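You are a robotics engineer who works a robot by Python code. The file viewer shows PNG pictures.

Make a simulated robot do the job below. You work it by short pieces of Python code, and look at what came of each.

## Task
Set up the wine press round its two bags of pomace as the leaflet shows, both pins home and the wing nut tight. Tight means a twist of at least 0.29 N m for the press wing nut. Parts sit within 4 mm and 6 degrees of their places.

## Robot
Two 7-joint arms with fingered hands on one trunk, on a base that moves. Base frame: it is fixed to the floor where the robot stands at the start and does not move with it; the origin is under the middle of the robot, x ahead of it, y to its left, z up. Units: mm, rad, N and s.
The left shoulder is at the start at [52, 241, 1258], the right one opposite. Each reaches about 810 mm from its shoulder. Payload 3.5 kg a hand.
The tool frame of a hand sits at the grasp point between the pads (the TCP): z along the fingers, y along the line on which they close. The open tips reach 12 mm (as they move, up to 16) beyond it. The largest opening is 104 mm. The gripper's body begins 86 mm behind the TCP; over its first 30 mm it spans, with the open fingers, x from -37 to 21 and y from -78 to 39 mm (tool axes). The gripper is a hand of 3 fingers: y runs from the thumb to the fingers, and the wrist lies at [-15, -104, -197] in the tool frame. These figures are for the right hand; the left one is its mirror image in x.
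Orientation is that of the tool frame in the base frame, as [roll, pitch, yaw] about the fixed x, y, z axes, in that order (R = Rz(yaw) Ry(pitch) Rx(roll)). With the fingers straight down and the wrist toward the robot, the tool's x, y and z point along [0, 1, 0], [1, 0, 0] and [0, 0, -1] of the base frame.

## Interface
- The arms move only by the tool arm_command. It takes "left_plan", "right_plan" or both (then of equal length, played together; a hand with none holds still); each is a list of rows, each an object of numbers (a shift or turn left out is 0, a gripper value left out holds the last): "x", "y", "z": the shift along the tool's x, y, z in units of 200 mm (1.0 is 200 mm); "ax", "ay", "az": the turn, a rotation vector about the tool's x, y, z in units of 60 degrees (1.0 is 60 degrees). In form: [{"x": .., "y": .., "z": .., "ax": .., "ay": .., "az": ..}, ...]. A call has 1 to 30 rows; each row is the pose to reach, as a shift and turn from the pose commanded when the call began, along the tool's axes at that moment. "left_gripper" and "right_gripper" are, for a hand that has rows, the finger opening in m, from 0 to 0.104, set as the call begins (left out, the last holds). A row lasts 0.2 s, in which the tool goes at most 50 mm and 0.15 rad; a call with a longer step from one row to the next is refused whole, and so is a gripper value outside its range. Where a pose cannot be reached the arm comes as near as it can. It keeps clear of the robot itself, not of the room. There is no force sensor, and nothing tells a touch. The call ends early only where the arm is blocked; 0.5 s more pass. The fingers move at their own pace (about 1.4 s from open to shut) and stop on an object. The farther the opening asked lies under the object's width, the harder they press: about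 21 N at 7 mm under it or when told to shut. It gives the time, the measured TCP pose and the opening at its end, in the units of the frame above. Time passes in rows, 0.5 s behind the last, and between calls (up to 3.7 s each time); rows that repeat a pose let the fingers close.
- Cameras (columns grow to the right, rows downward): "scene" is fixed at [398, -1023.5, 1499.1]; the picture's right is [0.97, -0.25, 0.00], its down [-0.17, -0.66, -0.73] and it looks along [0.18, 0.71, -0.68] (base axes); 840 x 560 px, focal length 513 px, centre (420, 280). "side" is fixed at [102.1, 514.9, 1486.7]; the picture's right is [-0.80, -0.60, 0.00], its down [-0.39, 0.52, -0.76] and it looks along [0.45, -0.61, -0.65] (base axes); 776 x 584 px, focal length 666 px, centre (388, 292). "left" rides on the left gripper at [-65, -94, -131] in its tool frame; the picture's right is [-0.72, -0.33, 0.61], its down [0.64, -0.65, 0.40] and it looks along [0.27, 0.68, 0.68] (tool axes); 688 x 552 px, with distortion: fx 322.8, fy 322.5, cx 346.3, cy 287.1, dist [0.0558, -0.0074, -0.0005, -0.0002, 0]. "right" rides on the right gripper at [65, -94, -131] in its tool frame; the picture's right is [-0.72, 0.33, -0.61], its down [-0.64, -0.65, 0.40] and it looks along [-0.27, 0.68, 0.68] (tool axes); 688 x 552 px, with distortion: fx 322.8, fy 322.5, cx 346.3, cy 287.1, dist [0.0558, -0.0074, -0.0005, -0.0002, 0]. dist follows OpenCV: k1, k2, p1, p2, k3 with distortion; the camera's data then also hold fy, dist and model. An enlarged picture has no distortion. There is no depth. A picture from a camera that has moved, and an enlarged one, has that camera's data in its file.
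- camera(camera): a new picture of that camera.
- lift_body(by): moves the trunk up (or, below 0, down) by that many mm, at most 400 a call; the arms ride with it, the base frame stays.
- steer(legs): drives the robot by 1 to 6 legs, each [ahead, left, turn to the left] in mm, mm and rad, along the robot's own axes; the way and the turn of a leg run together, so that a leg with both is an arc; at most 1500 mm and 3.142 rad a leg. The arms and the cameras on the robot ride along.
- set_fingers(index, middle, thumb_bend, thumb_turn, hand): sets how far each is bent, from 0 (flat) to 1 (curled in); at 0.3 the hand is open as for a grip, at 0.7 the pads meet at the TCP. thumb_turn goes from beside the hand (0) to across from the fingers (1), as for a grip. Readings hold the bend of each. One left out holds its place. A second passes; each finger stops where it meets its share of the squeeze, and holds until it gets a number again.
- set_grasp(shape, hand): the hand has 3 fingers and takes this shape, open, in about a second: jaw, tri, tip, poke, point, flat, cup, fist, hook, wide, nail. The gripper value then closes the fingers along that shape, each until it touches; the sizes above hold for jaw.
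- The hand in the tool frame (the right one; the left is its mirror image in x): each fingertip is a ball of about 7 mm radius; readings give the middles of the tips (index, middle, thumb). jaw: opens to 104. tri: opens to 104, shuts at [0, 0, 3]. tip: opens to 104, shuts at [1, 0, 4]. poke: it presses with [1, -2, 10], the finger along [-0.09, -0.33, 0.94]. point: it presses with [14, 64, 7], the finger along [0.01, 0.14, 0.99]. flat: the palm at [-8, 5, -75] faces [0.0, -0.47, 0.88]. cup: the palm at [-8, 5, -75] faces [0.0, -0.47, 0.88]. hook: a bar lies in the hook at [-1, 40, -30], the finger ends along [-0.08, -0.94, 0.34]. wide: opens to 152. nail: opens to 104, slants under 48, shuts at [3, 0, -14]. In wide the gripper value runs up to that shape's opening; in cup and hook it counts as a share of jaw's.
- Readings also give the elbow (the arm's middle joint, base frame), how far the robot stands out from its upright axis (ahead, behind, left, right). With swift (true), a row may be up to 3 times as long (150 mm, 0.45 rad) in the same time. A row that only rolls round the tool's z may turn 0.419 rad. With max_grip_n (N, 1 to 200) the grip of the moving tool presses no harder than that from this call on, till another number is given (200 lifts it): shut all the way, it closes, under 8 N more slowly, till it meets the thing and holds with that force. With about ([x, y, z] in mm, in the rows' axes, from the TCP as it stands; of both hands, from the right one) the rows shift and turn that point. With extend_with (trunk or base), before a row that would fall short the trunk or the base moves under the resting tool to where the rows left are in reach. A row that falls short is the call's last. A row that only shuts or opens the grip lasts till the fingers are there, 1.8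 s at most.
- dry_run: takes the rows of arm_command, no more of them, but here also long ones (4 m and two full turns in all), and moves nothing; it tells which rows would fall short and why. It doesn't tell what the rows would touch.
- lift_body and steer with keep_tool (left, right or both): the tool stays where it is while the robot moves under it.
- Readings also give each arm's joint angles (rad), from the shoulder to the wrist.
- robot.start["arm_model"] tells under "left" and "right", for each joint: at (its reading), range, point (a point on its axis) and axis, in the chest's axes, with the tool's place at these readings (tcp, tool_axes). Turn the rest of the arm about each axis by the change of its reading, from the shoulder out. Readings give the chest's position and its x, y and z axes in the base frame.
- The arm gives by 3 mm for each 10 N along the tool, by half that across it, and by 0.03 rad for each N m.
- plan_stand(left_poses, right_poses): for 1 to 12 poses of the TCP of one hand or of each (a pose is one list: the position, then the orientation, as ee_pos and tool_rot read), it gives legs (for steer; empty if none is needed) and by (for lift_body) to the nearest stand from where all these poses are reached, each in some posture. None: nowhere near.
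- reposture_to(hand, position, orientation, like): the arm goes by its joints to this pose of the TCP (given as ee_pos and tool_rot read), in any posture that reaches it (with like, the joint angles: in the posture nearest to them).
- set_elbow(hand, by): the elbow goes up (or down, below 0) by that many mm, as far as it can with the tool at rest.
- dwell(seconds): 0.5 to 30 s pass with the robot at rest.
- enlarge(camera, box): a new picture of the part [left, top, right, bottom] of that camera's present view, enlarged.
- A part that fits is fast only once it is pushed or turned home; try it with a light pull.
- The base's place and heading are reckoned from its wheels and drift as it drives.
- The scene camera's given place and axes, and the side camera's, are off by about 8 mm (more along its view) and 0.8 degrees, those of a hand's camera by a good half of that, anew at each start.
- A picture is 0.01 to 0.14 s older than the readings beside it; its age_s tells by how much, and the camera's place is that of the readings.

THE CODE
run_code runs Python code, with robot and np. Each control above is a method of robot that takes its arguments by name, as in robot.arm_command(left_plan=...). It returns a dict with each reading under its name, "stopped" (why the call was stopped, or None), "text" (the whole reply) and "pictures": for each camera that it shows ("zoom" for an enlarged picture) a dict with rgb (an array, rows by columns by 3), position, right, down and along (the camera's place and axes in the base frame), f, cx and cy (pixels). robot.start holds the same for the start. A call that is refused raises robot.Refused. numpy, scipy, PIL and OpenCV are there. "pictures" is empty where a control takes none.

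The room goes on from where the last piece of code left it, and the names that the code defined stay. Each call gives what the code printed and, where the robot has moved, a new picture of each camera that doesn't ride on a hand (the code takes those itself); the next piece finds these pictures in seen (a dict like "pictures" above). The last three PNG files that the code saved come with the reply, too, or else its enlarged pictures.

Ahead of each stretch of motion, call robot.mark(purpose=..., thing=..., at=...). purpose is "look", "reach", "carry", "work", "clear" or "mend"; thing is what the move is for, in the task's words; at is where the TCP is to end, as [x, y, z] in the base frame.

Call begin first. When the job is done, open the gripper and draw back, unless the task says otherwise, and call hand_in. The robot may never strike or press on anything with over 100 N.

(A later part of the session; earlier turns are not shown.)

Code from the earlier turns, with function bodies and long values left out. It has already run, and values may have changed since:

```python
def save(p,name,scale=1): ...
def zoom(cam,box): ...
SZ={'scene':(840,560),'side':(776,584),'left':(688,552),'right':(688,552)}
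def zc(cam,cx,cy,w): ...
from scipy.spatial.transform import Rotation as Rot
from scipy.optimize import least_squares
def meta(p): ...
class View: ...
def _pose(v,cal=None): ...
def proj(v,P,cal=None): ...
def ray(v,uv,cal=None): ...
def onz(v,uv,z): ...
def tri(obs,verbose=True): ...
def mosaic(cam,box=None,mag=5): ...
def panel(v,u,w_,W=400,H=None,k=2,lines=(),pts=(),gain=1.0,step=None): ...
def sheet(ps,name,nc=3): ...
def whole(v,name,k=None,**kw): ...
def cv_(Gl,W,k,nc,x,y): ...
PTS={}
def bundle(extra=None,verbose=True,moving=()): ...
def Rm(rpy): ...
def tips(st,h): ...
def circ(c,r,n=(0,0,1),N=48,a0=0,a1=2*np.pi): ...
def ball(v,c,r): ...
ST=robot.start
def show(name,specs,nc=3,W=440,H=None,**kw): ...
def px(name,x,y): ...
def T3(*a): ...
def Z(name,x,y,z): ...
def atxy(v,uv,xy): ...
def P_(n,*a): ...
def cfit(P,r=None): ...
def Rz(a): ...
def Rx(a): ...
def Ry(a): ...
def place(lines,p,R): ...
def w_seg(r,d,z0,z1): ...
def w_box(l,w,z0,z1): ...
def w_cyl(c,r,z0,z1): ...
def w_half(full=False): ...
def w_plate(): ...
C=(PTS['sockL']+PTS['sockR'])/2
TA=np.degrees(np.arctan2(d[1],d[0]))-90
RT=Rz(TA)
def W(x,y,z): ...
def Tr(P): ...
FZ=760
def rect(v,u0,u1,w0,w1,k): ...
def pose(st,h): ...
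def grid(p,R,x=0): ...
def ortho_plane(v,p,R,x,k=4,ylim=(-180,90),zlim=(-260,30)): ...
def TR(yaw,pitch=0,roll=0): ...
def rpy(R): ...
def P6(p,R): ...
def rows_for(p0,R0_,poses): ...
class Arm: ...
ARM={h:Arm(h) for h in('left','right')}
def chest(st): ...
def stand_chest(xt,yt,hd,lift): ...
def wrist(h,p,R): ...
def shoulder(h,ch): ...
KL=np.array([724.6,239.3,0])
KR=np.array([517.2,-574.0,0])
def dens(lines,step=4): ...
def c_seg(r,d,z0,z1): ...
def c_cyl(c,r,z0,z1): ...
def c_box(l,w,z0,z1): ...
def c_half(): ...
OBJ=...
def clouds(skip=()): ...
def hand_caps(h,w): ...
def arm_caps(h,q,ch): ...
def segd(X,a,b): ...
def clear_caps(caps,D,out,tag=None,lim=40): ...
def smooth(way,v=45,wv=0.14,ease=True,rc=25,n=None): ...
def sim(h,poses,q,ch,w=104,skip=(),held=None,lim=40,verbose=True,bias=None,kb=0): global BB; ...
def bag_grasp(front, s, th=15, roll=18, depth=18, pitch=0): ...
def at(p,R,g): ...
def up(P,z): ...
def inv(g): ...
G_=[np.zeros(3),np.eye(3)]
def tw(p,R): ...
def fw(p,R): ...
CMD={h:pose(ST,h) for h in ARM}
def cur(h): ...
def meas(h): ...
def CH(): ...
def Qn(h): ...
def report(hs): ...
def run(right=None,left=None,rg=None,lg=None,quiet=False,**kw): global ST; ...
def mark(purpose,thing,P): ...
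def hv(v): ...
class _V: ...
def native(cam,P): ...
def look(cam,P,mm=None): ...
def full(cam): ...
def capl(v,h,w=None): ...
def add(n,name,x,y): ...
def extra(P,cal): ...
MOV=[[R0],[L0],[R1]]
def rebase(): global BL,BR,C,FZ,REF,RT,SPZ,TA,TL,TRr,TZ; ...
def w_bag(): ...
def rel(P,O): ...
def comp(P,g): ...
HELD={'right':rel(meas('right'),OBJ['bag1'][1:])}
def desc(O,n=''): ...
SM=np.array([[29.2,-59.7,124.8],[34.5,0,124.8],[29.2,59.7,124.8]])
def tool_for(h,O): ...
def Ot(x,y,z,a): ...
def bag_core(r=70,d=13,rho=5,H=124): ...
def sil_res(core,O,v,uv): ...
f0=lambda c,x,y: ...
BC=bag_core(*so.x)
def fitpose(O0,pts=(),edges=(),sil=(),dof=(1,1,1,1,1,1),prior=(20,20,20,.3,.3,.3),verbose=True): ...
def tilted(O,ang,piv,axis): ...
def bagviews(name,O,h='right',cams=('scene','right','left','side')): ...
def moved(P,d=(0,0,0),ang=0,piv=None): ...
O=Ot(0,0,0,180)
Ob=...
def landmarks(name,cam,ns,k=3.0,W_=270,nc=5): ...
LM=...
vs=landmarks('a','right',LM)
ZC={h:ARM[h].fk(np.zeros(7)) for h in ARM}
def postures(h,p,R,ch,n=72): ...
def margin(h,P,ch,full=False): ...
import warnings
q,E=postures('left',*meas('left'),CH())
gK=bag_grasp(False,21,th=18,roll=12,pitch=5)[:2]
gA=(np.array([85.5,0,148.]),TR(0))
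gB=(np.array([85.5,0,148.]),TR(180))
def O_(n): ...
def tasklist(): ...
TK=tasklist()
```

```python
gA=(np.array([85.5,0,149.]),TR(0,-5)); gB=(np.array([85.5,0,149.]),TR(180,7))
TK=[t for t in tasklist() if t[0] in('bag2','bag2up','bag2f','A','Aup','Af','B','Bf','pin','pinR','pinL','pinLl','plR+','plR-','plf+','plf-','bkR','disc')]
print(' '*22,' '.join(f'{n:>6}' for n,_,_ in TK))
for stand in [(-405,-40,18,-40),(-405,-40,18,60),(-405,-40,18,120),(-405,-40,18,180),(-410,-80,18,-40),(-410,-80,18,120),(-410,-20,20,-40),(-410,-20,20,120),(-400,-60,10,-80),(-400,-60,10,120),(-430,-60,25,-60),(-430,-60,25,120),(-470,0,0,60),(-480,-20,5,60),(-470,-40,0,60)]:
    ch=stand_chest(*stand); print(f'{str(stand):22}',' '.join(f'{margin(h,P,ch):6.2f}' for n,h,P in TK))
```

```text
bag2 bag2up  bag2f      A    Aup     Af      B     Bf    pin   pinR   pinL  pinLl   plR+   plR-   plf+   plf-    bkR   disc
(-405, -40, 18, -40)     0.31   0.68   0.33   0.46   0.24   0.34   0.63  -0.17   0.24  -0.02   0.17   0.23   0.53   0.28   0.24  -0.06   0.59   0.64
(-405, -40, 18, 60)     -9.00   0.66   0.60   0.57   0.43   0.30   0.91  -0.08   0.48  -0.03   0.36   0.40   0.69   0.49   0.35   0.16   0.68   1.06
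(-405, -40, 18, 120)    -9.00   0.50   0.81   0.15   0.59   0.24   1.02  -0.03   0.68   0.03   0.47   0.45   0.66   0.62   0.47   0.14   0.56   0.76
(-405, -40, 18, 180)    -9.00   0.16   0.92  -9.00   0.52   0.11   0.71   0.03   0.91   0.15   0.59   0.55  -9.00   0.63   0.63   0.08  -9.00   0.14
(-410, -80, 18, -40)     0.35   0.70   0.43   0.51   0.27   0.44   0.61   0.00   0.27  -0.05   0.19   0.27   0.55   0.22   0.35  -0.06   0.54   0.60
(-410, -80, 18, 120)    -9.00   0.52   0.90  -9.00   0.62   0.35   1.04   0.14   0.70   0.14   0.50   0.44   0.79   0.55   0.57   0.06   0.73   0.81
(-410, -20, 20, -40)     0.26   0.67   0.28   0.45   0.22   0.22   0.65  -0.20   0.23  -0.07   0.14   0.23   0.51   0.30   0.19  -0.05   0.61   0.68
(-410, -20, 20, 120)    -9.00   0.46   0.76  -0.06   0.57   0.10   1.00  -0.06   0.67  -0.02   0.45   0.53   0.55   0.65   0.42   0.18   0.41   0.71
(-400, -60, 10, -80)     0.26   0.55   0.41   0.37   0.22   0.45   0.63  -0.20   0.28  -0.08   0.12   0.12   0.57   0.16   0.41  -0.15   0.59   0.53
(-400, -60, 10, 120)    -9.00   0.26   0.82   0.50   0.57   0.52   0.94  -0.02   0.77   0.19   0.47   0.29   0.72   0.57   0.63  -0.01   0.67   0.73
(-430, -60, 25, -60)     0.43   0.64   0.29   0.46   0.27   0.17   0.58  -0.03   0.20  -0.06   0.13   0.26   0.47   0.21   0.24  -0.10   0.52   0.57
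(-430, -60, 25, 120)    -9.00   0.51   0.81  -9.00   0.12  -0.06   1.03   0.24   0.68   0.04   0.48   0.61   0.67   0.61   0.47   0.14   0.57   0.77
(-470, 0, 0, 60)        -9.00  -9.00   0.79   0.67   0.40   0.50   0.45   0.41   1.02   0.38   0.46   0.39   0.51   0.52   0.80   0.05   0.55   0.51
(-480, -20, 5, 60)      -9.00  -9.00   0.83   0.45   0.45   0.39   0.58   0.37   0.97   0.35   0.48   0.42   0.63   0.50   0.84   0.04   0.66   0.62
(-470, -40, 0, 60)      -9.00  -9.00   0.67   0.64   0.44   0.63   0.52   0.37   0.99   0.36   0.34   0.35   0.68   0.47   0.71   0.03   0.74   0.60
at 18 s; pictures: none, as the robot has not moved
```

```python
gK=bag_grasp(False,20.5,th=21,roll=14,pitch=6); print(gK[2]); gK=gK[:2]
pk2=comp(O_('bag2'),gK)
for stand in [(-400,-70,20,0),(-400,-90,20,0),(-405,-70,24,0),(-395,-90,18,0)]:
    ch=stand_chest(*stand); print(stand,[round(margin('right',P,ch),2) for P in (pk2,up(pk2,200),comp(Ot(0,0,0,0),gK))])
def base_now(): 
    x,y,a=ST['robot x, y, heading']; return tw([x,y,0],Rz(np.degrees(a)))
def leg_to(xt,yt,hd):
    b,R=base_now(); d=(R.T@(W(xt,yt,0)-b))[:2]; th=np.radians(TA+hd)-np.arctan2(R[1,0],R[0,0])
    V=np.array([[np.sin(th),-(1-np.cos(th))],[1-np.cos(th),np.sin(th)]])/th if abs(th)>1e-4 else np.eye(2)
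    return [*np.linalg.solve(V,d),th]
def ride(leg,n=12):
    b,R=base_now(); out=[]
    for t in np.linspace(0,1,n+1)[1:]:
        th=leg[2]*t; V=np.array([[np.sin(th),-(1-np.cos(th))],[1-np.cos(th),np.sin(th)]])/th if abs(th)>1e-4 else np.eye(2)
        B=(b+R@np.r_[V@(np.array(leg[:2])*t),0],R@Rz(np.degrees(th))); out.append(lambda P,B=B:comp(B,rel((b,R),P)))
    return out
leg=leg_to(-400,-80,20); print(leg); fs=ride(leg)
for h in ARM: sim(h,[f(meas(h)) for f in fs],None,None,w=ST[h+'_grip_width'],lim=120); print(Tr(fs[-1](meas(h))[0]))
ch=fs[-1](CH()); c0=fs[-1](meas('right'))
q,_=sim('right',smooth([c0,(pk2[0]+RT@[-20,-10,150],pk2[1]),up(pk2,60),pk2]),Qn('right'),ch,w=82)
pl2=comp(Ot(0,0,0,0),gK)
q,_=sim('right',smooth([pk2,moved(pk2,(0,-8,60)),moved(pk2,(-5,-12,205)),(W(150,-270,1020),pk2[1]),(W(55,-140,1010),pk2[1]),moved(pl2,(14,-5,45)),moved(pl2,(8,0,14))]),q,ch,w=55,held=('bag2',*inv(gK)))
q,_=sim('right',[pl2],q,ch,w=55,held=('bag2',*inv(gK))); sim('right',[pl2],q,ch,w=68)
```

```text
61.04079663180313
(-400, -70, 20, 0) [np.float64(0.16), np.float64(0.79), np.float64(0.44)]
(-400, -90, 20, 0) [np.float64(0.22), np.float64(0.8), np.float64(0.49)]
(-405, -70, 24, 0) [np.float64(0.28), np.float64(0.8), np.float64(0.4)]
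(-395, -90, 18, 0) [np.float64(0.19), np.float64(0.81), np.float64(0.5)]
[np.float64(78.6557320809088), np.float64(-363.96584247077556), np.float64(0.5790271534586103)]
left rows 12
    []
[ -60.85  147.82 1002.  ]
right rows 12
    [(55.0, 'mid-leaflet', 11), (56.1, 'tip-leaflet', 11), (73.1, 'idx-leaflet', 11), (98.1, 'tip-pin1', 7), (104.7, 'tip-spindle', 0), (107.1, 'palm-leaflet', 11), (108.7, 'idx-spindle', 0), (115.0, 'tip-pin2', 7), (117.1, 'mid-pin1', 2)]
[ 215.18 -146.96  999.3 ]
right rows 9 ikerr 0.0 q_end [ 0.81  0.58 -0.34  0.56  1.33 -0.72 -0.62] margin [1.84 0.98 2.16 0.52 1.53 0.85 2.38] elbow_end(tray) [ -32. -372. 1082.] maxdq 0.20
    [(5.6, 'thb-bag2', 8), (6.4, 'idx-bag2', 8), (7.4, 'tip-bag2', 8), (15.2, 'tip-leaflet', 1), (18.6, 'mid-bag2', 8), (20.9, 'mid-leaflet', 1), (31.9, 'idx-leaflet', 2)]
right rows 18 ikerr 0.1 q_end [ 0.41  0.5  -0.83  2.07  0.09 -1.26  1.08] margin [1.13 0.9  1.73 0.05 1.58 0.6  1.92] elbow_end(tray) [-124. -373. 1002.] maxdq 0.29
    [(9.8, 'tip-spindle', 17), (12.2, 'bag2-spindle', 17), (12.2, 'thb-spindle', 17), (15.9, 'bag2-pin1', 11), (18.7, 'bag2-pin2', 10), (20.4, 'palm-spindle', 17), (21.1, 'tip-bag1', 17), (21.4, 'thb-bag1', 17), (25.5, 'bag2-halfB', 2)]
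right rows 1 ikerr 0.0 q_end [ 0.38  0.5  -0.85  2.05  0.05 -1.23  1.09] margin [1.53 0.9  1.71 0.46 2.81 0.78 1.91] elbow_end(tray) [-132. -375.  999.] maxdq 0.00
    [(4.2, 'bag2-spindle', 0), (5.8, 'tip-spindle', 0), (9.3, 'thb-spindle', 0), (10.7, 'thb-bag1', 0), (12.2, 'tip-bag1', 0), (16.9, 'palm-spindle', 0), (25.9, 'bag2-bag1', 0), (28.4, 'bag2-sock', 0)]
right rows 1 ikerr 0.0 q_end [ 0.38  0.5  -0.85  2.05  0.05 -1.23  1.09] margin [1.53 0.9  1.71 0.46 2.81 0.78 1.91] elbow_end(tray) [-132. -375.  999.] maxdq 0.00
    [(6.9, 'thb-bag1', 0), (7.0, 'tip-spindle', 0), (8.0, 'tip-bag1', 0), (10.2, 'thb-spindle', 0), (16.9, 'palm-spindle', 0)]
at 18 s; pictures: none, as the robot has not moved
```

```python
def after_base(r):
    global ST
    ST=r
    for h in ARM: CMD[h]=pose(r,h)
    print(r['stopped'],r['time'],r['robot x, y, heading'],'base(tray)',Tr(base_now()[0]),'chest',r['chest position'],r['chest axes'][0]); report(ARM)
leg=leg_to(-402,-88,22); fs=ride(leg)
for h in ARM: sim(h,[f(meas(h)) for f in fs],None,None,w=ST[h+'_grip_width'],lim=70)
mark('reach','far bag of pomace',pk2)
r=robot.steer(legs=[[float(x) for x in leg]]); after_base(r)
vsR=landmarks('a','right',LM,k=1.2); vsL=landmarks('b','left',LM,k=1.2)
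```

```text
left rows 12
    []
right rows 12
    [(55.6, 'mid-leaflet', 11), (56.7, 'tip-leaflet', 11)]
None 20.6 [175.7, -332.4, 0.604] base(tray) [-403.38  -94.41    0.  ] chest [201.9, -313.0, 1260.1] [0.8185, 0.5677, -0.0884]
t=20.6 left at [ 443.3  -20.8 1001.1] tray [ -73.02  149.65 1001.1 ] err [0. 0. 0.] rot [0. 0. 0.] w 103.7 bend [0.3, 0.3, 0.3, 0.97]
   tips [[-5.9, 58.3, 3.1], [10.8, 58.5, 3.8], [0.8, -58.9, 2.3]] q [ 0.32 -0.11 -0.46  2.35 -0.3  -2.    0.26] elbow(tray) [-339.  138.  974.]
t=20.6 right at [ 785.6 -237.9  999.8] tray [ 212.23 -138.34  999.8 ] err [0. 0. 0.] rot [0. 0. 0.] w 73.4 bend [0.41, 0.41, 0.42, 0.99]
   tips [[6.3, 43.8, 2.9], [-11.2, 44.7, 4.0], [0.4, -45.4, 3.5]] q [ 0.74  0.79 -0.42  1.56  1.26 -1.18  0.12] elbow(tray) [ -45. -430. 1101.]
a ['lfBL', 'lfTL', 'lfTR', 'lugB_UL', 'seam2a', 'nut', 'lugA_Uf']
b ['sockL', 'sptop', 'lfBL', 'lfTL', 'nut', 'bolt', 'lugA_Ln', 'lugA_Uf']
at 21 s; pictures: scene, side, a.png, b.png
```

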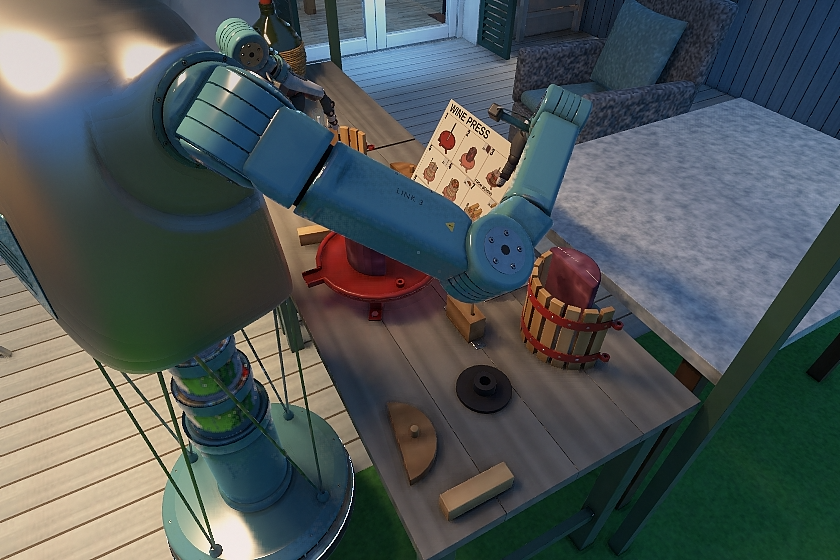

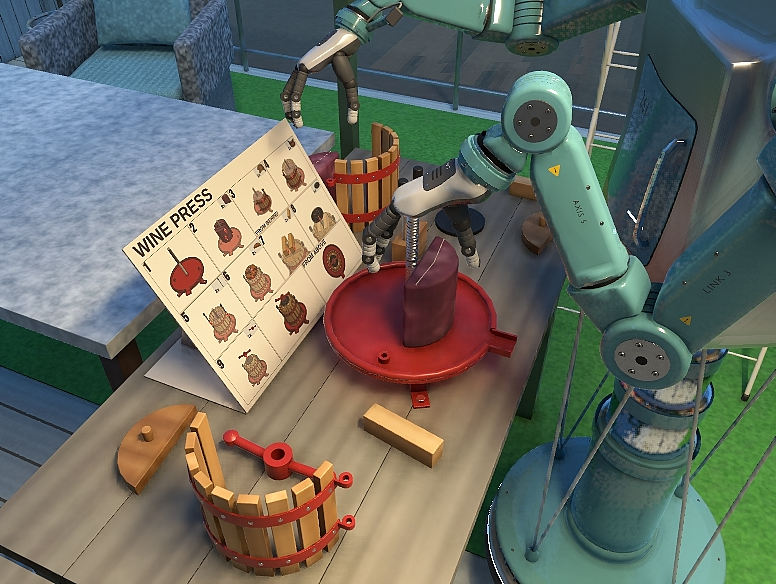

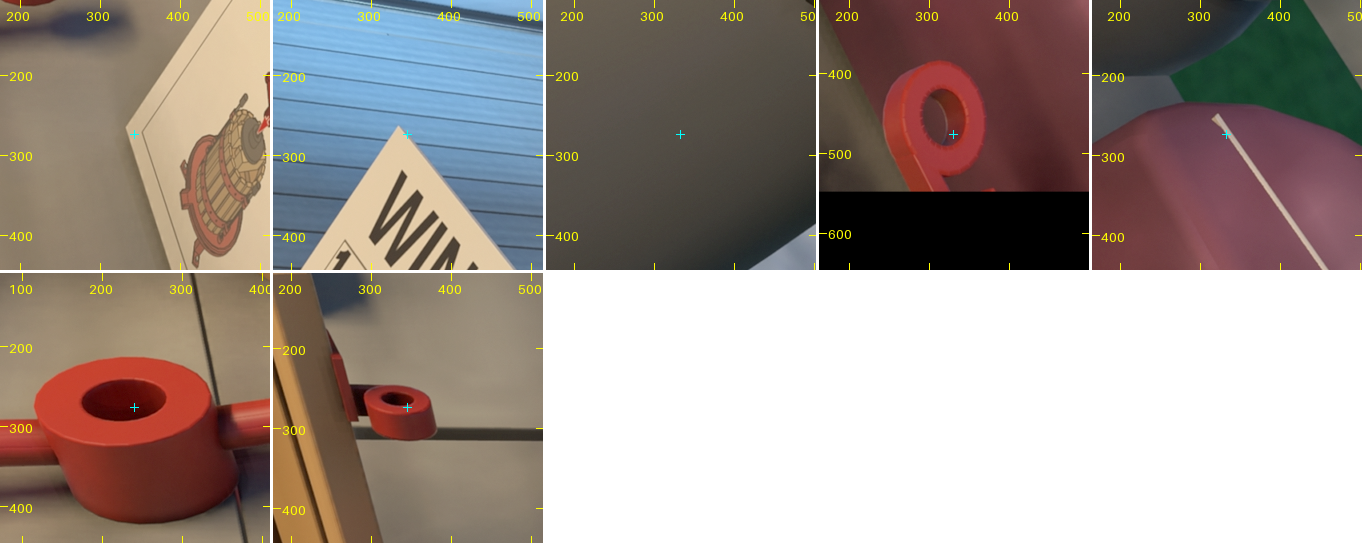

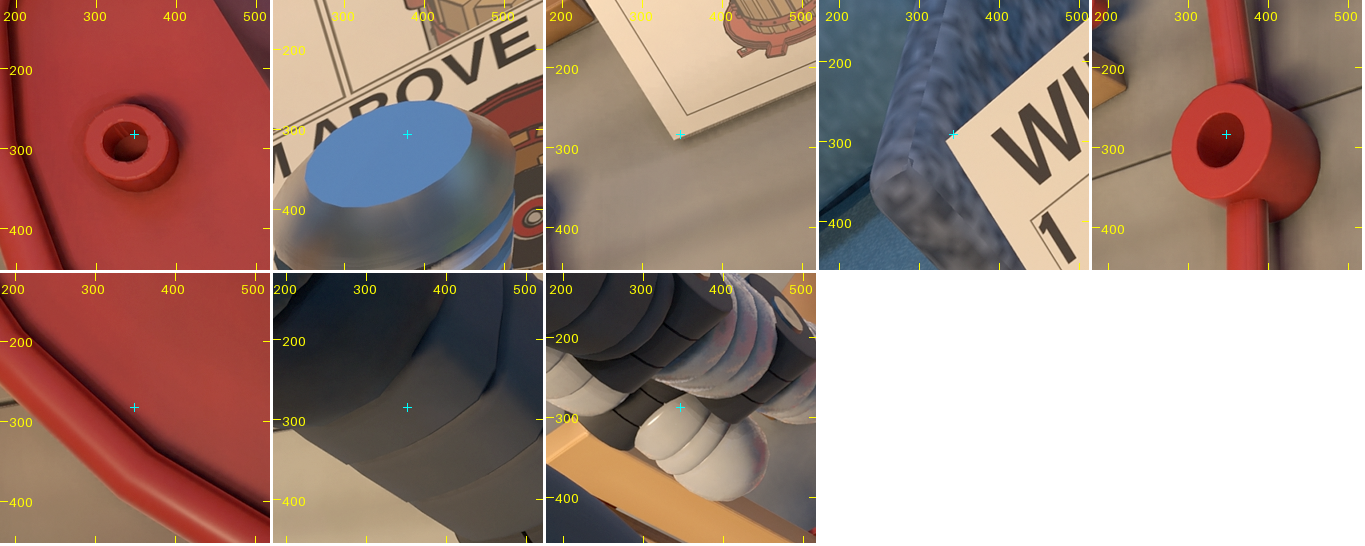

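```python
def relocate(obs):
    """obs: (landmark name or 3D point, sheet, x, y); refits the drift of the base frame"""
    ob=[((PTS[n] if isinstance(n,str) else n),*px(s,x,y)) for n,s,x,y in obs]; piv=fw(*base_now())[0]
    g0=(G_[0].copy(),G_[1].copy()); pv=tw(piv,np.eye(3))[0]
    def setG(x):
        Rr=Rz(np.degrees(x[2])); G_[1]=Rr@g0[1]; G_[0]=Rr@(g0[0]-pv)+pv+[x[0],x[1],0]
        for _,v,_ in ob:
            v.p0,v.R0=tw(*v.rep); v.d=x[3:9] if v.cam=='right' else x[9:15]
    def res(x):
        setG(x); return np.r_[np.concatenate([(proj(v,P)-uv)*np.linalg.norm(P-v.p0)/v.f/.3 for P,v,uv in ob]),x[3:]/np.tile([.5,.5,.5,.0017,.0017,.0017],2)]
    so=least_squares(res,np.zeros(15),x_scale=[1,1,.002]+[1,1,1,.002,.002,.002]*2,loss='soft_l1',f_scale=2); setG(so.x)
    print('drift',so.x[:2],np.degrees(so.x[2]),'hand errs',so.x[3:6],np.degrees(so.x[6:9]),so.x[9:12],np.degrees(so.x[12:]),'\nres',(so.fun[:-12]*.3).round(1))
relocate([('lfBL','a',125,127),('lfTL','a',398,126),('lugB_UL','a',945,118),('seam2a','a',1216,118),('nut','a',123,400),('lugA_Uf','a',397,399),
 ('sockL','b',125,143),('sptop','b',388,154),('lfBL','b',674,139),('lfTL','b',946,141),('nut','b',1220,140)])
pk2=comp(O_('bag2'),gK); hov=up(pk2,55)
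ps=smooth([cur('right'),(pk2[0]+RT@[-55,0,150],pk2[1]),hov],rc=45)
q,_=sim('right',ps,Qn('right'),CH(),w=82); sim('right',smooth([hov,pk2]),q,CH(),w=82)
```

```text
drift [ 0.71 -0.7 ] -0.14789992651664696 hand errs [-0.33  0.   -0.47] [-0.05 -0.09 -0.03] [ 0.33 -0.   -0.08] [-0.08  0.    0.07] 
res [ 0.2  0.2 -0.1 -0.2 -0.3 -0.2  0.1  0.3  0.1 -0.  -0.2  0.   0.1 -0.3 -0.1 -0.   0.   0.2  0.   0.  -0.  -0. ]
right rows 8 ikerr 0.0 q_end [ 0.73  0.71 -0.37  0.89  1.22 -0.79 -0.28] margin [1.7  1.11 2.17 0.86 1.62 0.86 2.72] elbow_end(tray) [ -45. -414. 1086.] maxdq 0.20
    [(26.8, 'tip-leaflet', 1), (27.5, 'mid-leaflet', 1), (27.5, 'tip-bag2', 7), (34.6, 'idx-leaflet', 2), (39.5, 'tip-halfB', 6)]
right rows 3 ikerr 0.1 q_end [ 0.8   0.59 -0.34  0.58  1.33 -0.71 -0.59] margin [1.89 0.99 2.2  0.54 1.54 1.25 2.41] elbow_end(tray) [ -33. -378. 1081.] maxdq 0.13
    [(5.6, 'thb-bag2', 2), (6.4, 'idx-bag2', 2), (7.4, 'tip-bag2', 2), (18.6, 'mid-bag2', 2)]
at 21 s; pictures: none, as the robot has not moved
```

```python
hov=up(pk2,40)
ps=smooth([cur('right'),(pk2[0]+RT@[-55,0,140],pk2[1]),hov],rc=45,v=40)
run(right=ps,rg=84)
c=meas('right')[0]; S1=look('scene',c,240); V=full('right')
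show('a',[(S1,c,3,{'lines':place(w_bag(),*O_('bag2'))+capl(S1,'right')}),(V,(344,276),1.0,{'lines':place(w_bag(),*O_('bag2'))})],W=690,H=700,gain=1.4)
```

```text
t=22.9 right at [ 929.15 -356.64  849.  ] tray [ 325.68 -286.1   849.  ] err [ 1.02 -1.01  0.24] rot [0.28 0.06 0.19] w 83.4 bend [0.38, 0.38, 0.38, 0.98]
   tips [[5.8, 49.6, 3.8], [-11.5, 49.0, 3.9], [0.1, -49.4, 3.6]] q [ 0.74  0.68 -0.35  0.82  1.24 -0.78 -0.36] elbow(tray) [ -41. -403. 1085.]
at 23 s; pictures: scene, side, a.png
```

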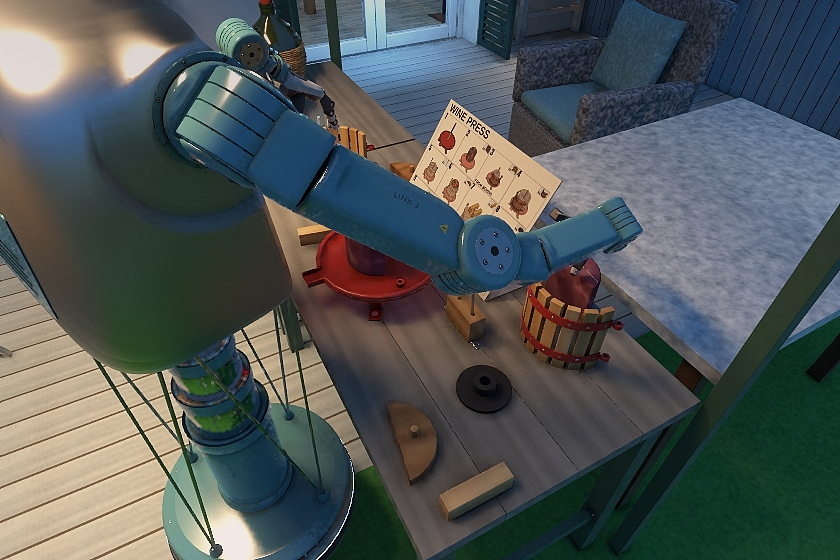

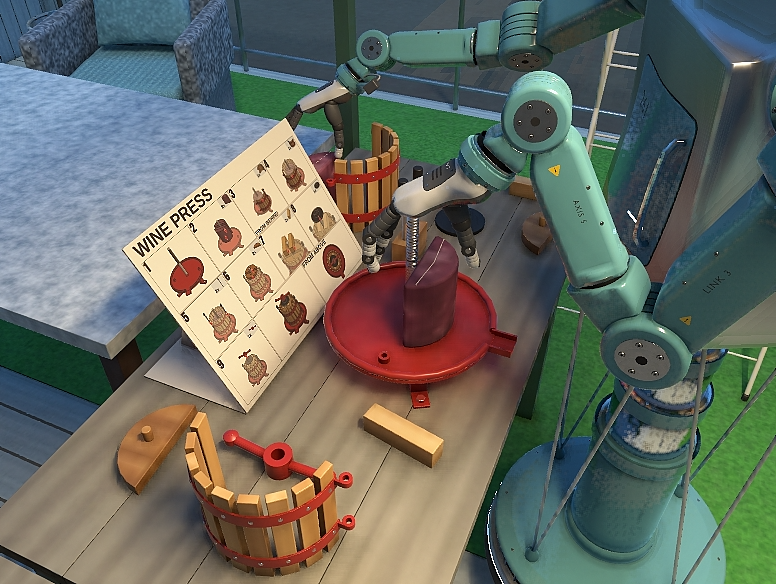

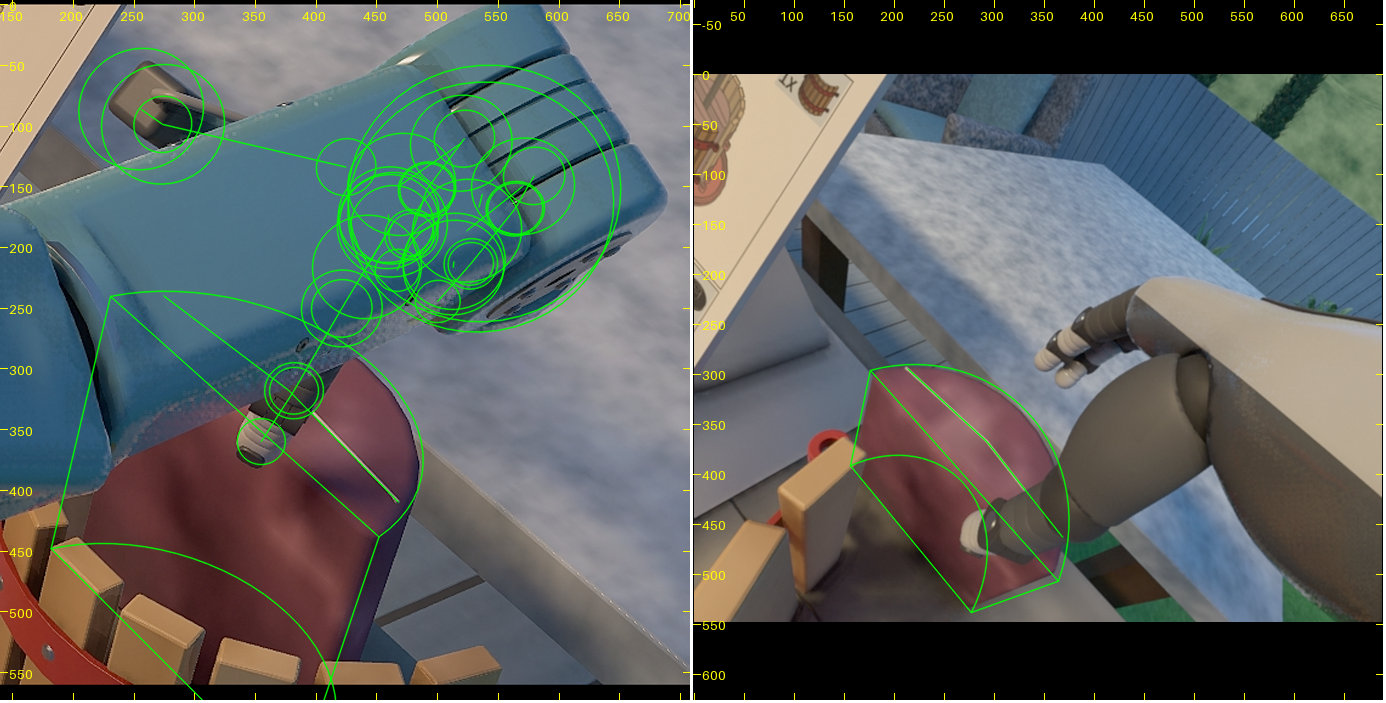

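```python
run(right=smooth([cur('right'),pk2],v=25),quiet=True)
run(right=[pk2],rg=0)
HELD['right']=rel(meas('right'),O_('bag2'))
mark('carry','far bag of pomace',tool_for('right',Ot(0,0,0,0)))
run(right=smooth([cur('right'),moved(cur('right'),(0,-4,25))],v=14))
O=comp(meas('right'),HELD['right']); bagviews('a',O,cams=('scene','right','side'))
```

```text
t=25.5 right at [ 928.95 -355.64  810.3 ] tray [ 325.71 -285.09  810.3 ] err [ 0.82 -0.01  1.54] rot [ 0.14 -0.03  0.13] w 58.5 bend [0.46, 0.51, 0.47, 0.99]
   tips [[6.0, 38.4, 4.1], [-11.4, 31.5, 3.0], [-0.4, -38.1, 3.4]] q [ 0.79  0.59 -0.32  0.58  1.31 -0.71 -0.59] elbow(tray) [ -31. -376. 1081.]
t=26.6 right at [ 929.54 -360.34  834.2 ] tray [ 325.23 -289.8   834.2 ] err [ 0.52 -0.81  0.44] rot [-0.27  0.16  0.29] w 51.0 bend [0.48, 0.52, 0.5, 1.0]
   tips [[5.9, 35.8, 3.3], [-11.6, 29.6, 3.8], [-0.1, -36.3, 2.8]] q [ 0.75  0.65 -0.34  0.75  1.25 -0.76 -0.43] elbow(tray) [ -41. -400. 1079.]
at 27 s; pictures: scene, side, a.png
```

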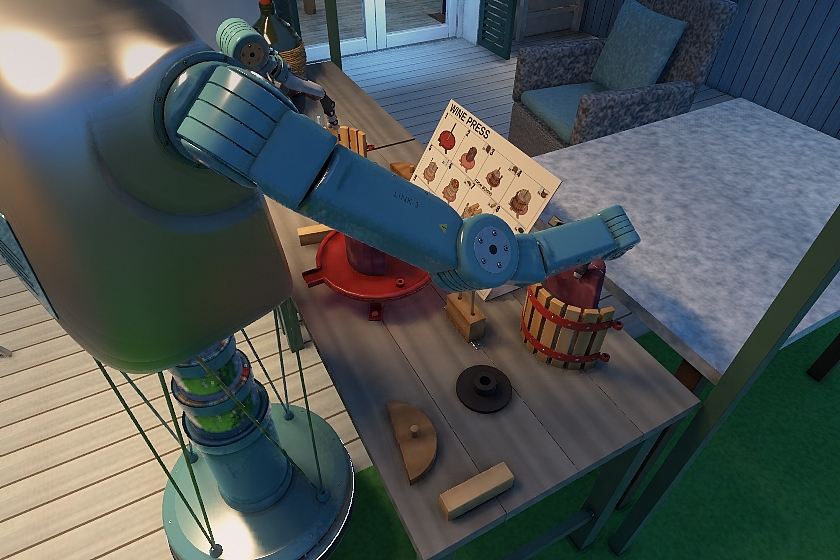

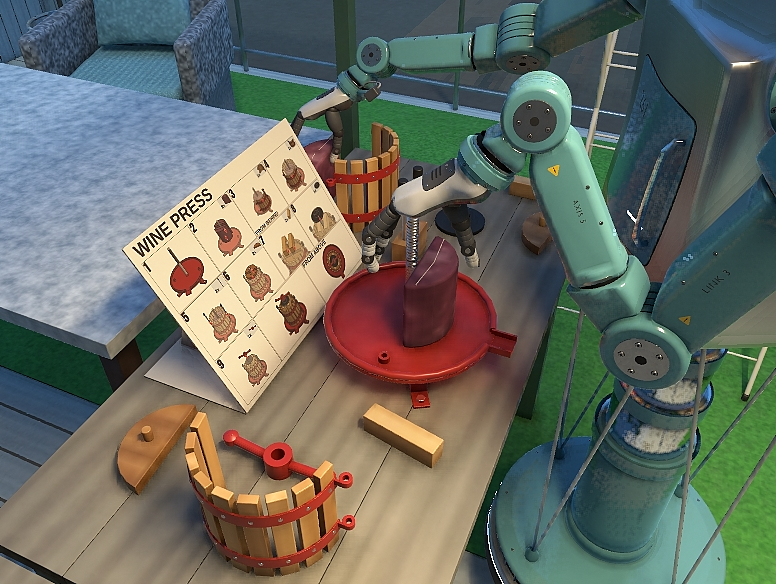

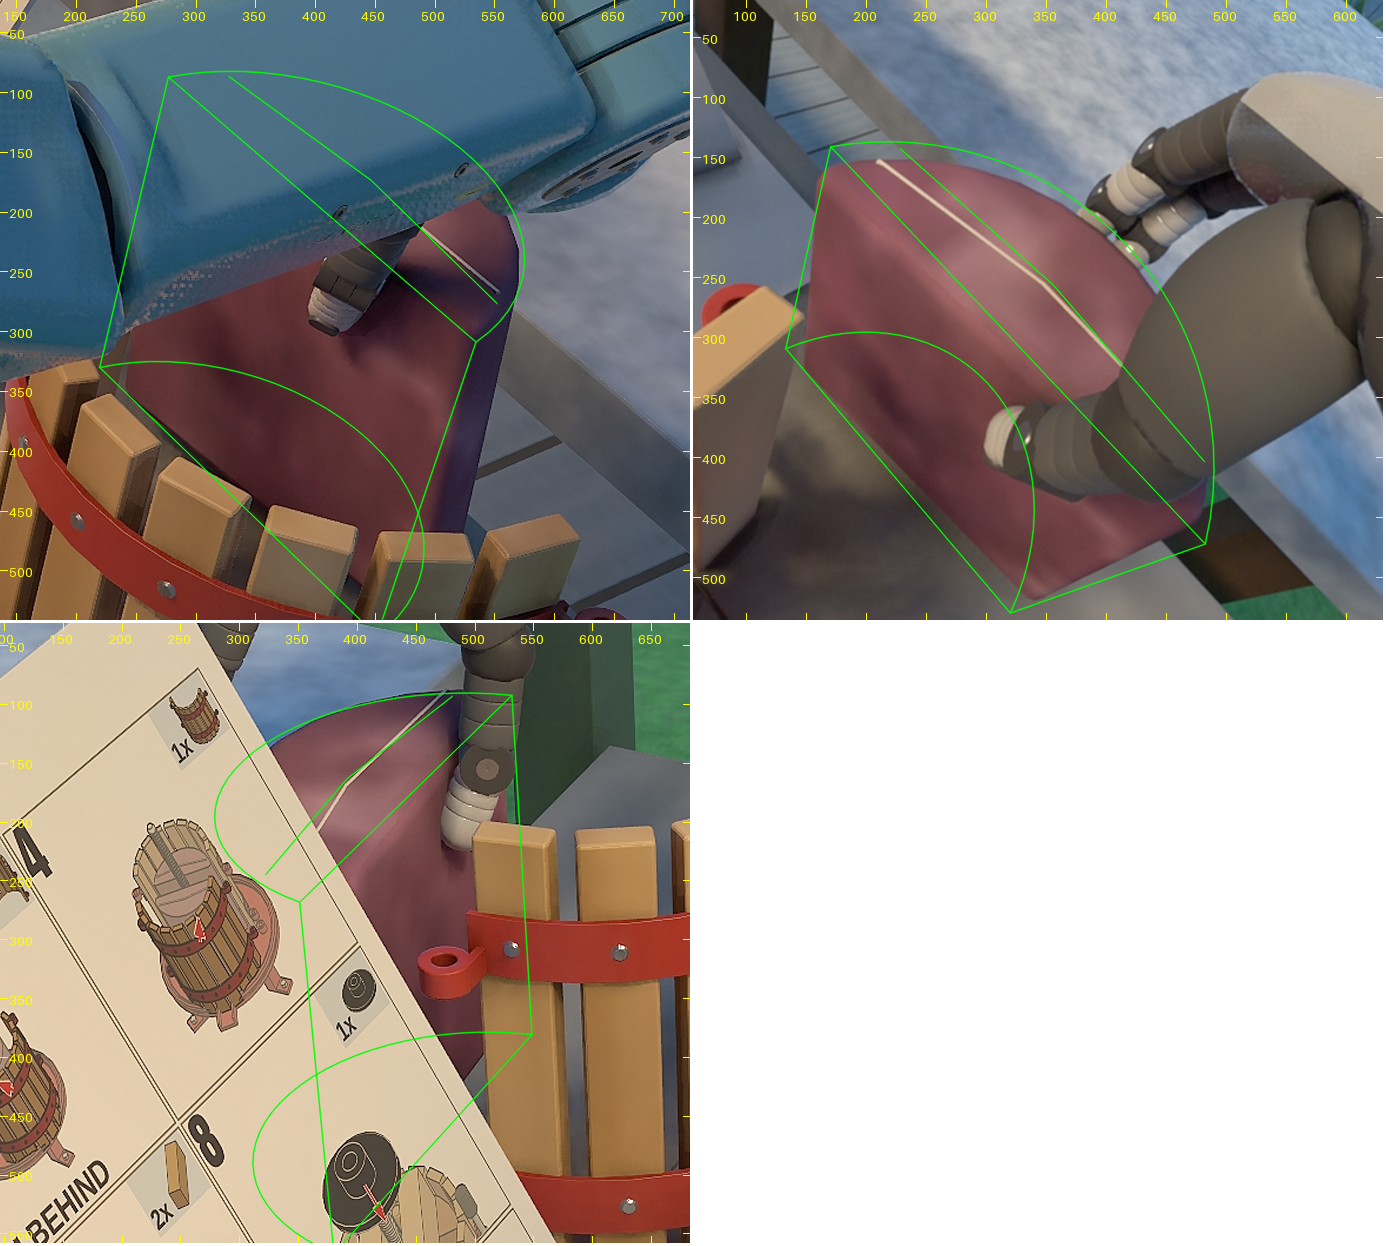

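```python
Ob=fitpose(O,pts=[(SM[0],*px('a',498,292)),(SM[2],*px('a',880,162)),(SM[1],*px('a',1044,284)),(SM[0],*px('a',445,691)),(SM[1],*px('a',346,786))],
   edges=[(SM[:2],*px('a',425,229)),(SM[:2],*px('a',1120,364)),(SM[1:],*px('a',320,829))],
   sil=[(BC,*px('a',x,y)) for x,y in [(468,520),(490,410),(1036,601),(920,485),(808,350),(1130,558)]])
HELD['right']=rel(meas('right'),Ob)
print('tips in bag frame',[(Ob[1].T@(tw(t,np.eye(3))[0]-Ob[0])).round(1) for t in tips(ST,'right')])
c0=cur('right'); Rk=c0[1]
hovp=(W(41+16,-9-6,FZ+109+28),Rk)
way=[c0,moved(c0,(3,-10,60)),moved(c0,(-8,-14,190)),(W(150,-265,1035),Rk),(W(68,-120,1025),Rk),moved(hovp,(2,-15,45)),hovp]
ps=smooth(way,v=40,rc=30)
sim('right',ps,Qn('right'),CH(),w=52,held=('bag2',*HELD['right']))
```

```text
fit res [-0.1 -0.5  0.6  0.5  0.   0.4  0.  -0.6  0.4  0.2  0.7 -0.6 -0.   0.4  0.1  0.5 -0.5  0.3  0.6] sd [0.16 0.15 0.24] [0.19 0.16 0.18]
 tray pos [ 288.18 -288.99  721.71] above floor -38.7 yaw 2.62 up axis (deg, tray x,y) [-2.72  4.69]
tips in bag frame [array([ 74.2,   4.9, 111.8]), array([ 73.5, -12.4, 105.1]), array([  7.2, -21.4, 104.6])]
right rows 19 ikerr 0.1 q_end [ 0.47  0.53 -0.84  2.07  0.13 -1.29  1.11] margin [1.2  0.93 1.73 0.1  1.63 0.54 1.89] elbow_end(tray) [-106. -380. 1012.] maxdq 0.22
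    [(18.2, 'bag2-spindle', 18), (18.9, 'tip-spindle', 18), (20.5, 'thb-spindle', 18), (26.1, 'bag2-halfB', 0), (29.1, 'palm-spindle', 18), (29.8, 'bag2-pin1', 10), (31.6, 'tip-bag1', 18), (34.3, 'bag2-pin2', 10), (36.3, 'thb-bag1', 18)]
at 27 s; pictures: none, as the robot has not moved
```

```python
run(right=ps)
O=comp(meas('right'),HELD['right']); desc(O); bagviews('a',O)
```

```text
t=30.9 right at [ 606.88 -152.01  896.1 ] tray [ 57.17 -14.74 896.1 ] err [ 0.11  0.29 -1.35] rot [-0.16  0.1   0.2 ] w 49.7 bend [0.48, 0.52, 0.51, 1.0]
   tips [[5.6, 35.0, 4.1], [-11.6, 29.6, 3.8], [-0.1, -35.0, 2.8]] q [ 0.45  0.52 -0.81  2.07  0.13 -1.29  1.08] elbow(tray) [-110. -381. 1011.]
 tray pos [ 20.29 -13.69 783.56] above floor 23.1 yaw 2.53 up axis (deg, tray x,y) [-2.8  4.6]
at 31 s; pictures: scene, side, a.png
```

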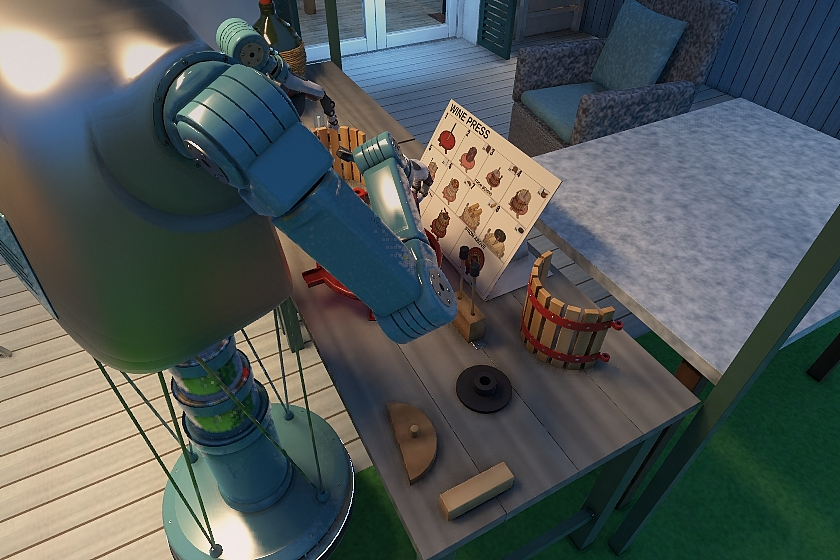

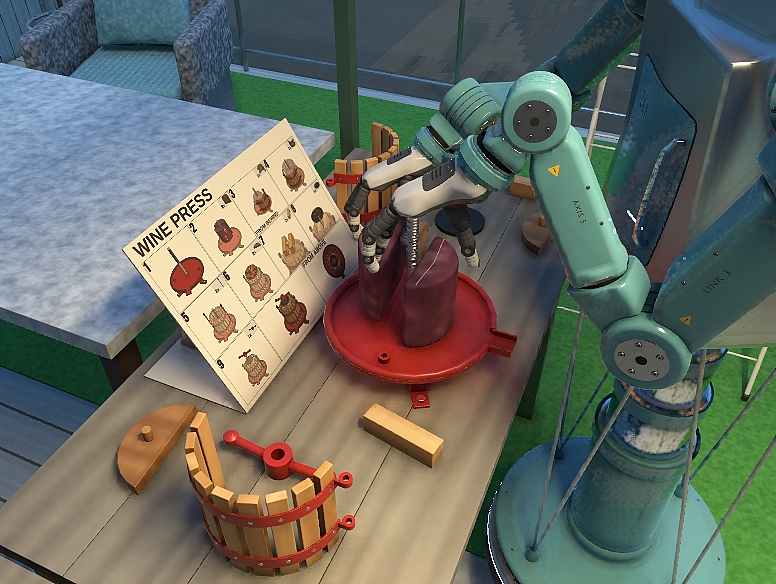

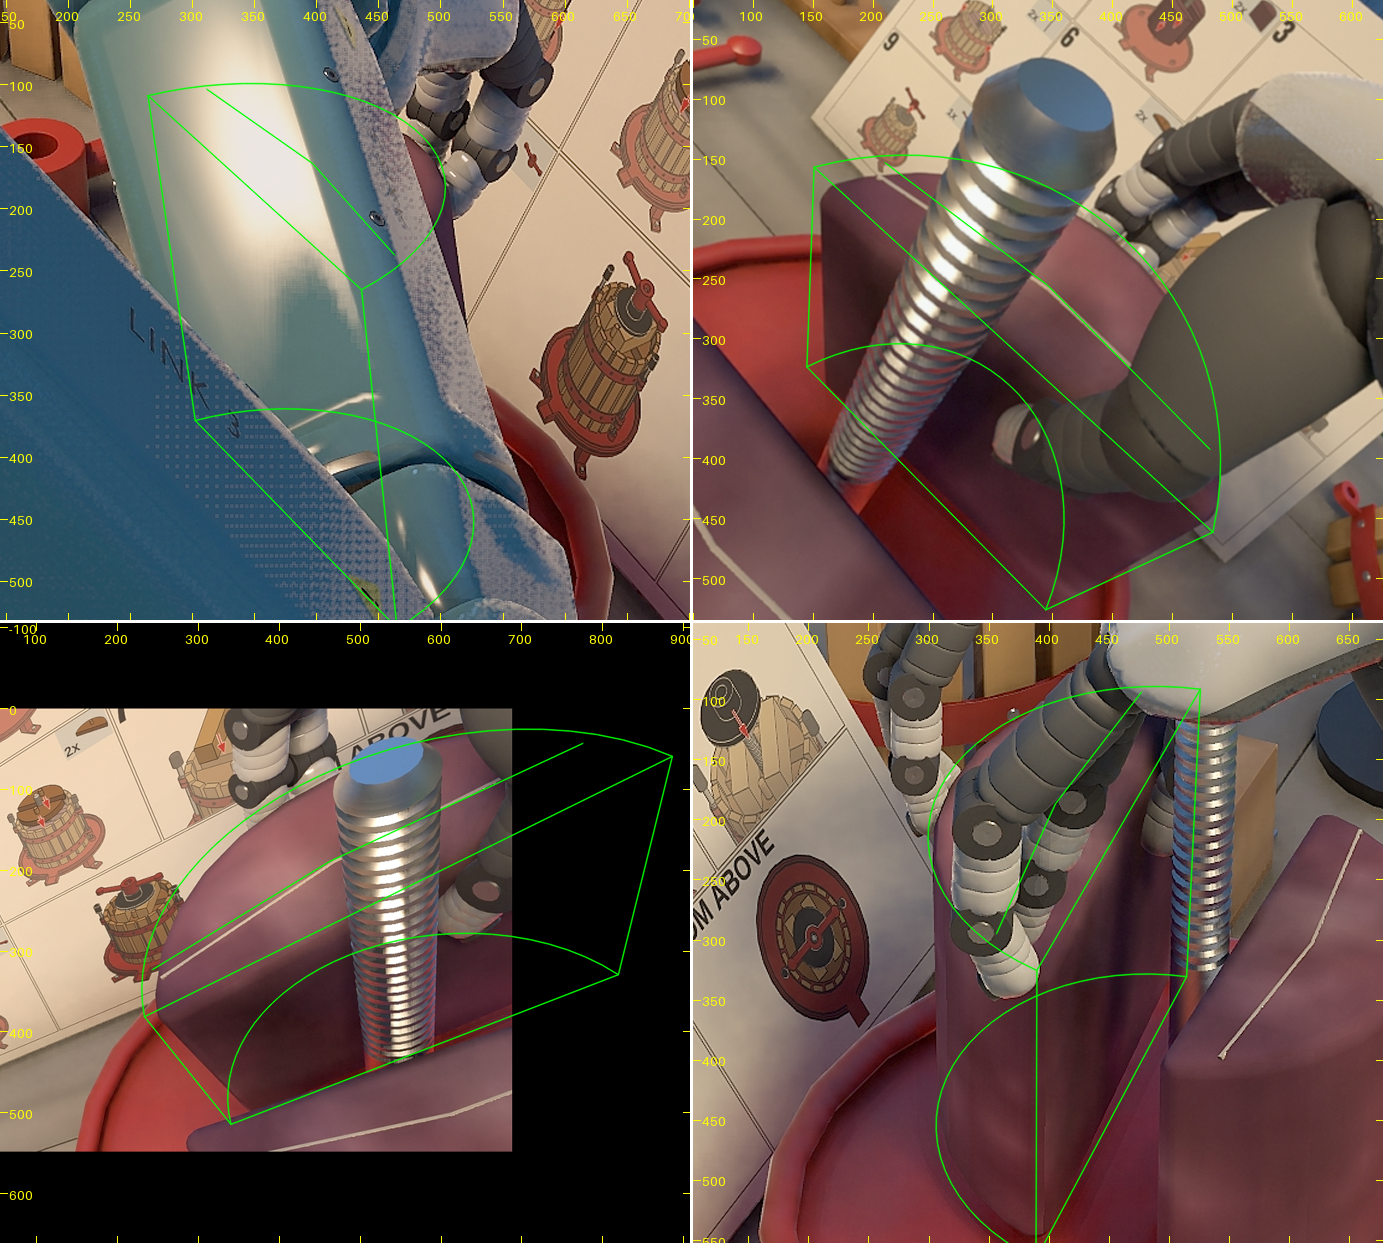

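```python
Ob=fitpose(O,pts=[(SM[2],*px('a',879,176)),(SM[1],*px('a',1046,285)),(SM[2],*px('a',162,976))],
   edges=[(SM[:2],*px('a',1128,365)),(SM[1:],*px('a',338,859)),(SM[:2],*px('a',450,803)),(SM[:2],*px('a',497,780))],
   sil=[(BC,*px('a',x,y)) for x,y in [(823,330),(1040,1235),(938,1120),(935,930),(1100,1125),(1140,1045),(460,270),(1130,559)]])
HELD['right']=rel(meas('right'),Ob)
print('tips in bag frame',[(Ob[1].T@(tw(t,np.eye(3))[0]-Ob[0])).round(1) for t in tips(ST,'right')])
X=BC[0]@Ob[1].T+Ob[0]; i=np.argmin(X[:,2]); print('lowest',Tr(X[i])-[0,0,BC[1]+FZ],BC[0][i])
tl_=np.degrees(RT.T@Ob[1][:,2])[1]; corner=np.array([17.7,61.5,5.5])
for dx in (6,10,14):
    Of=Ot(dx,0,0,0)
    seq=[tool_for('right',up(tilted(Of,-tl_,corner,RT[:,0]),4))]+[tool_for('right',up(tilted(Of,-a*tl_,corner,RT[:,0]),-0.3)) for a in (1,.7,.4,.15,0)]
    sim('right',seq,None,CH(),w=50,held=('bag2',*HELD['right'])); print([Tr(s[0]) for s in seq[::5]])
```

```text
fit res [ 0.2 -0.   0.3  1.4 -0.6  0.2 -0.1  0.1  0.  -0.3 -0.2 -0.2 -0.1 -0.4 -0.2  0.5  0.8 -1.2] sd [0.19 0.18 0.34] [0.25 0.15 0.22]
 tray pos [ 23.8  -20.61 782.58] above floor 22.1 yaw 4.39 up axis (deg, tray x,y) [-4.62  6.76]
tips in bag frame [array([ 73.9,   5.1, 110.8]), array([ 73.2, -11.8, 104.3]), array([  8. , -18.5, 105.6])]
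lowest [36.81 41.65 15.84] [17.71 60.74  6.53]
right rows 6
    [(-0.1, 'thb-spindle', 0), (-0.0, 'tip-spindle', 0), (8.6, 'palm-spindle', 1), (10.2, 'bag2-spindle', 5), (18.9, 'thb-bag1', 5), (20.4, 'tip-bag1', 5), (28.0, 'flange-spindle', 1), (30.6, 'bag2-sock', 1), (31.9, 'bag2-bag1', 5)]
[array([ 47.8 ,   2.4 , 882.54]), array([ 47.8 , -10.45, 870.5 ])]
right rows 6
    [(3.5, 'thb-spindle', 1), (3.8, 'tip-spindle', 1), (10.1, 'palm-spindle', 0), (14.2, 'bag2-spindle', 5), (22.9, 'thb-bag1', 5), (24.4, 'tip-bag1', 5), (27.9, 'flange-spindle', 1), (32.7, 'bag2-sock', 1), (35.9, 'bag2-bag1', 5)]
[array([ 51.8 ,   2.4 , 882.54]), array([ 51.8 , -10.45, 870.5 ])]
right rows 6
    [(7.0, 'thb-spindle', 1), (7.7, 'tip-spindle', 1), (11.8, 'palm-spindle', 1), (18.2, 'bag2-spindle', 5), (26.9, 'thb-bag1', 5), (28.0, 'flange-spindle', 1), (28.4, 'tip-bag1', 5), (34.3, 'cam-spindle', 1), (34.8, 'bag2-sock', 1)]
[array([ 55.8 ,   2.4 , 882.54]), array([ 55.8 , -10.45, 870.5 ])]
at 31 s; pictures: none, as the robot has not moved
```

```python
Of=Ot(13,-0.5,0,0)
seq=[tool_for('right',up(tilted(Of,-tl_,corner,RT[:,0]),4))]+[tool_for('right',up(tilted(Of,-a*tl_,corner,RT[:,0]),-0.3)) for a in (1,.65,.3,0)]
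seq+=[tool_for('right',Ot(x,-0.5,-0.3,0)) for x in (10,6,3.5)]
ps=smooth([cur('right'),seq[0]],v=10,wv=.05,ease=False)+seq[1:]
sim('right',ps,Qn('right'),CH(),w=50,held=('bag2',*HELD['right']))
run(right=ps)
O=comp(meas('right'),HELD['right']); desc(O); bagviews('a',O,cams=('right','left','side'))
```

```text
right rows 10 ikerr 0.1 q_end [ 0.34  0.51 -0.78  2.03  0.1  -1.16  1.19] margin [1.49 0.83 1.74 0.47 2.74 0.66 1.81] elbow_end(tray) [-135. -386.  998.] maxdq 0.07
    [(5.5, 'tip-spindle', 9), (6.3, 'thb-spindle', 3), (7.7, 'bag2-spindle', 9), (11.8, 'palm-spindle', 2), (16.4, 'thb-bag1', 9), (17.9, 'tip-bag1', 9), (28.5, 'flange-spindle', 3), (29.4, 'bag2-bag1', 9), (29.5, 'bag2-sock', 9)]
t=33.1 right at [ 593.38 -150.57  871.2 ] tray [ 44.34 -10.33 871.2 ] err [-1.08  0.38  0.7 ] rot [-0.06 -0.18  0.24] w 48.9 bend [0.48, 0.52, 0.52, 1.0]
   tips [[5.6, 35.0, 4.1], [-11.6, 29.6, 3.8], [-0.1, -35.0, 2.8]] q [ 0.35  0.52 -0.78  2.04  0.11 -1.15  1.19] elbow(tray) [-133. -384.  997.]
 tray pos [  2.8   -0.24 760.71] above floor 0.3 yaw 0.24 up axis (deg, tray x,y) [-0.16  0.1 ]
at 33 s; pictures: scene, side, a.png
```

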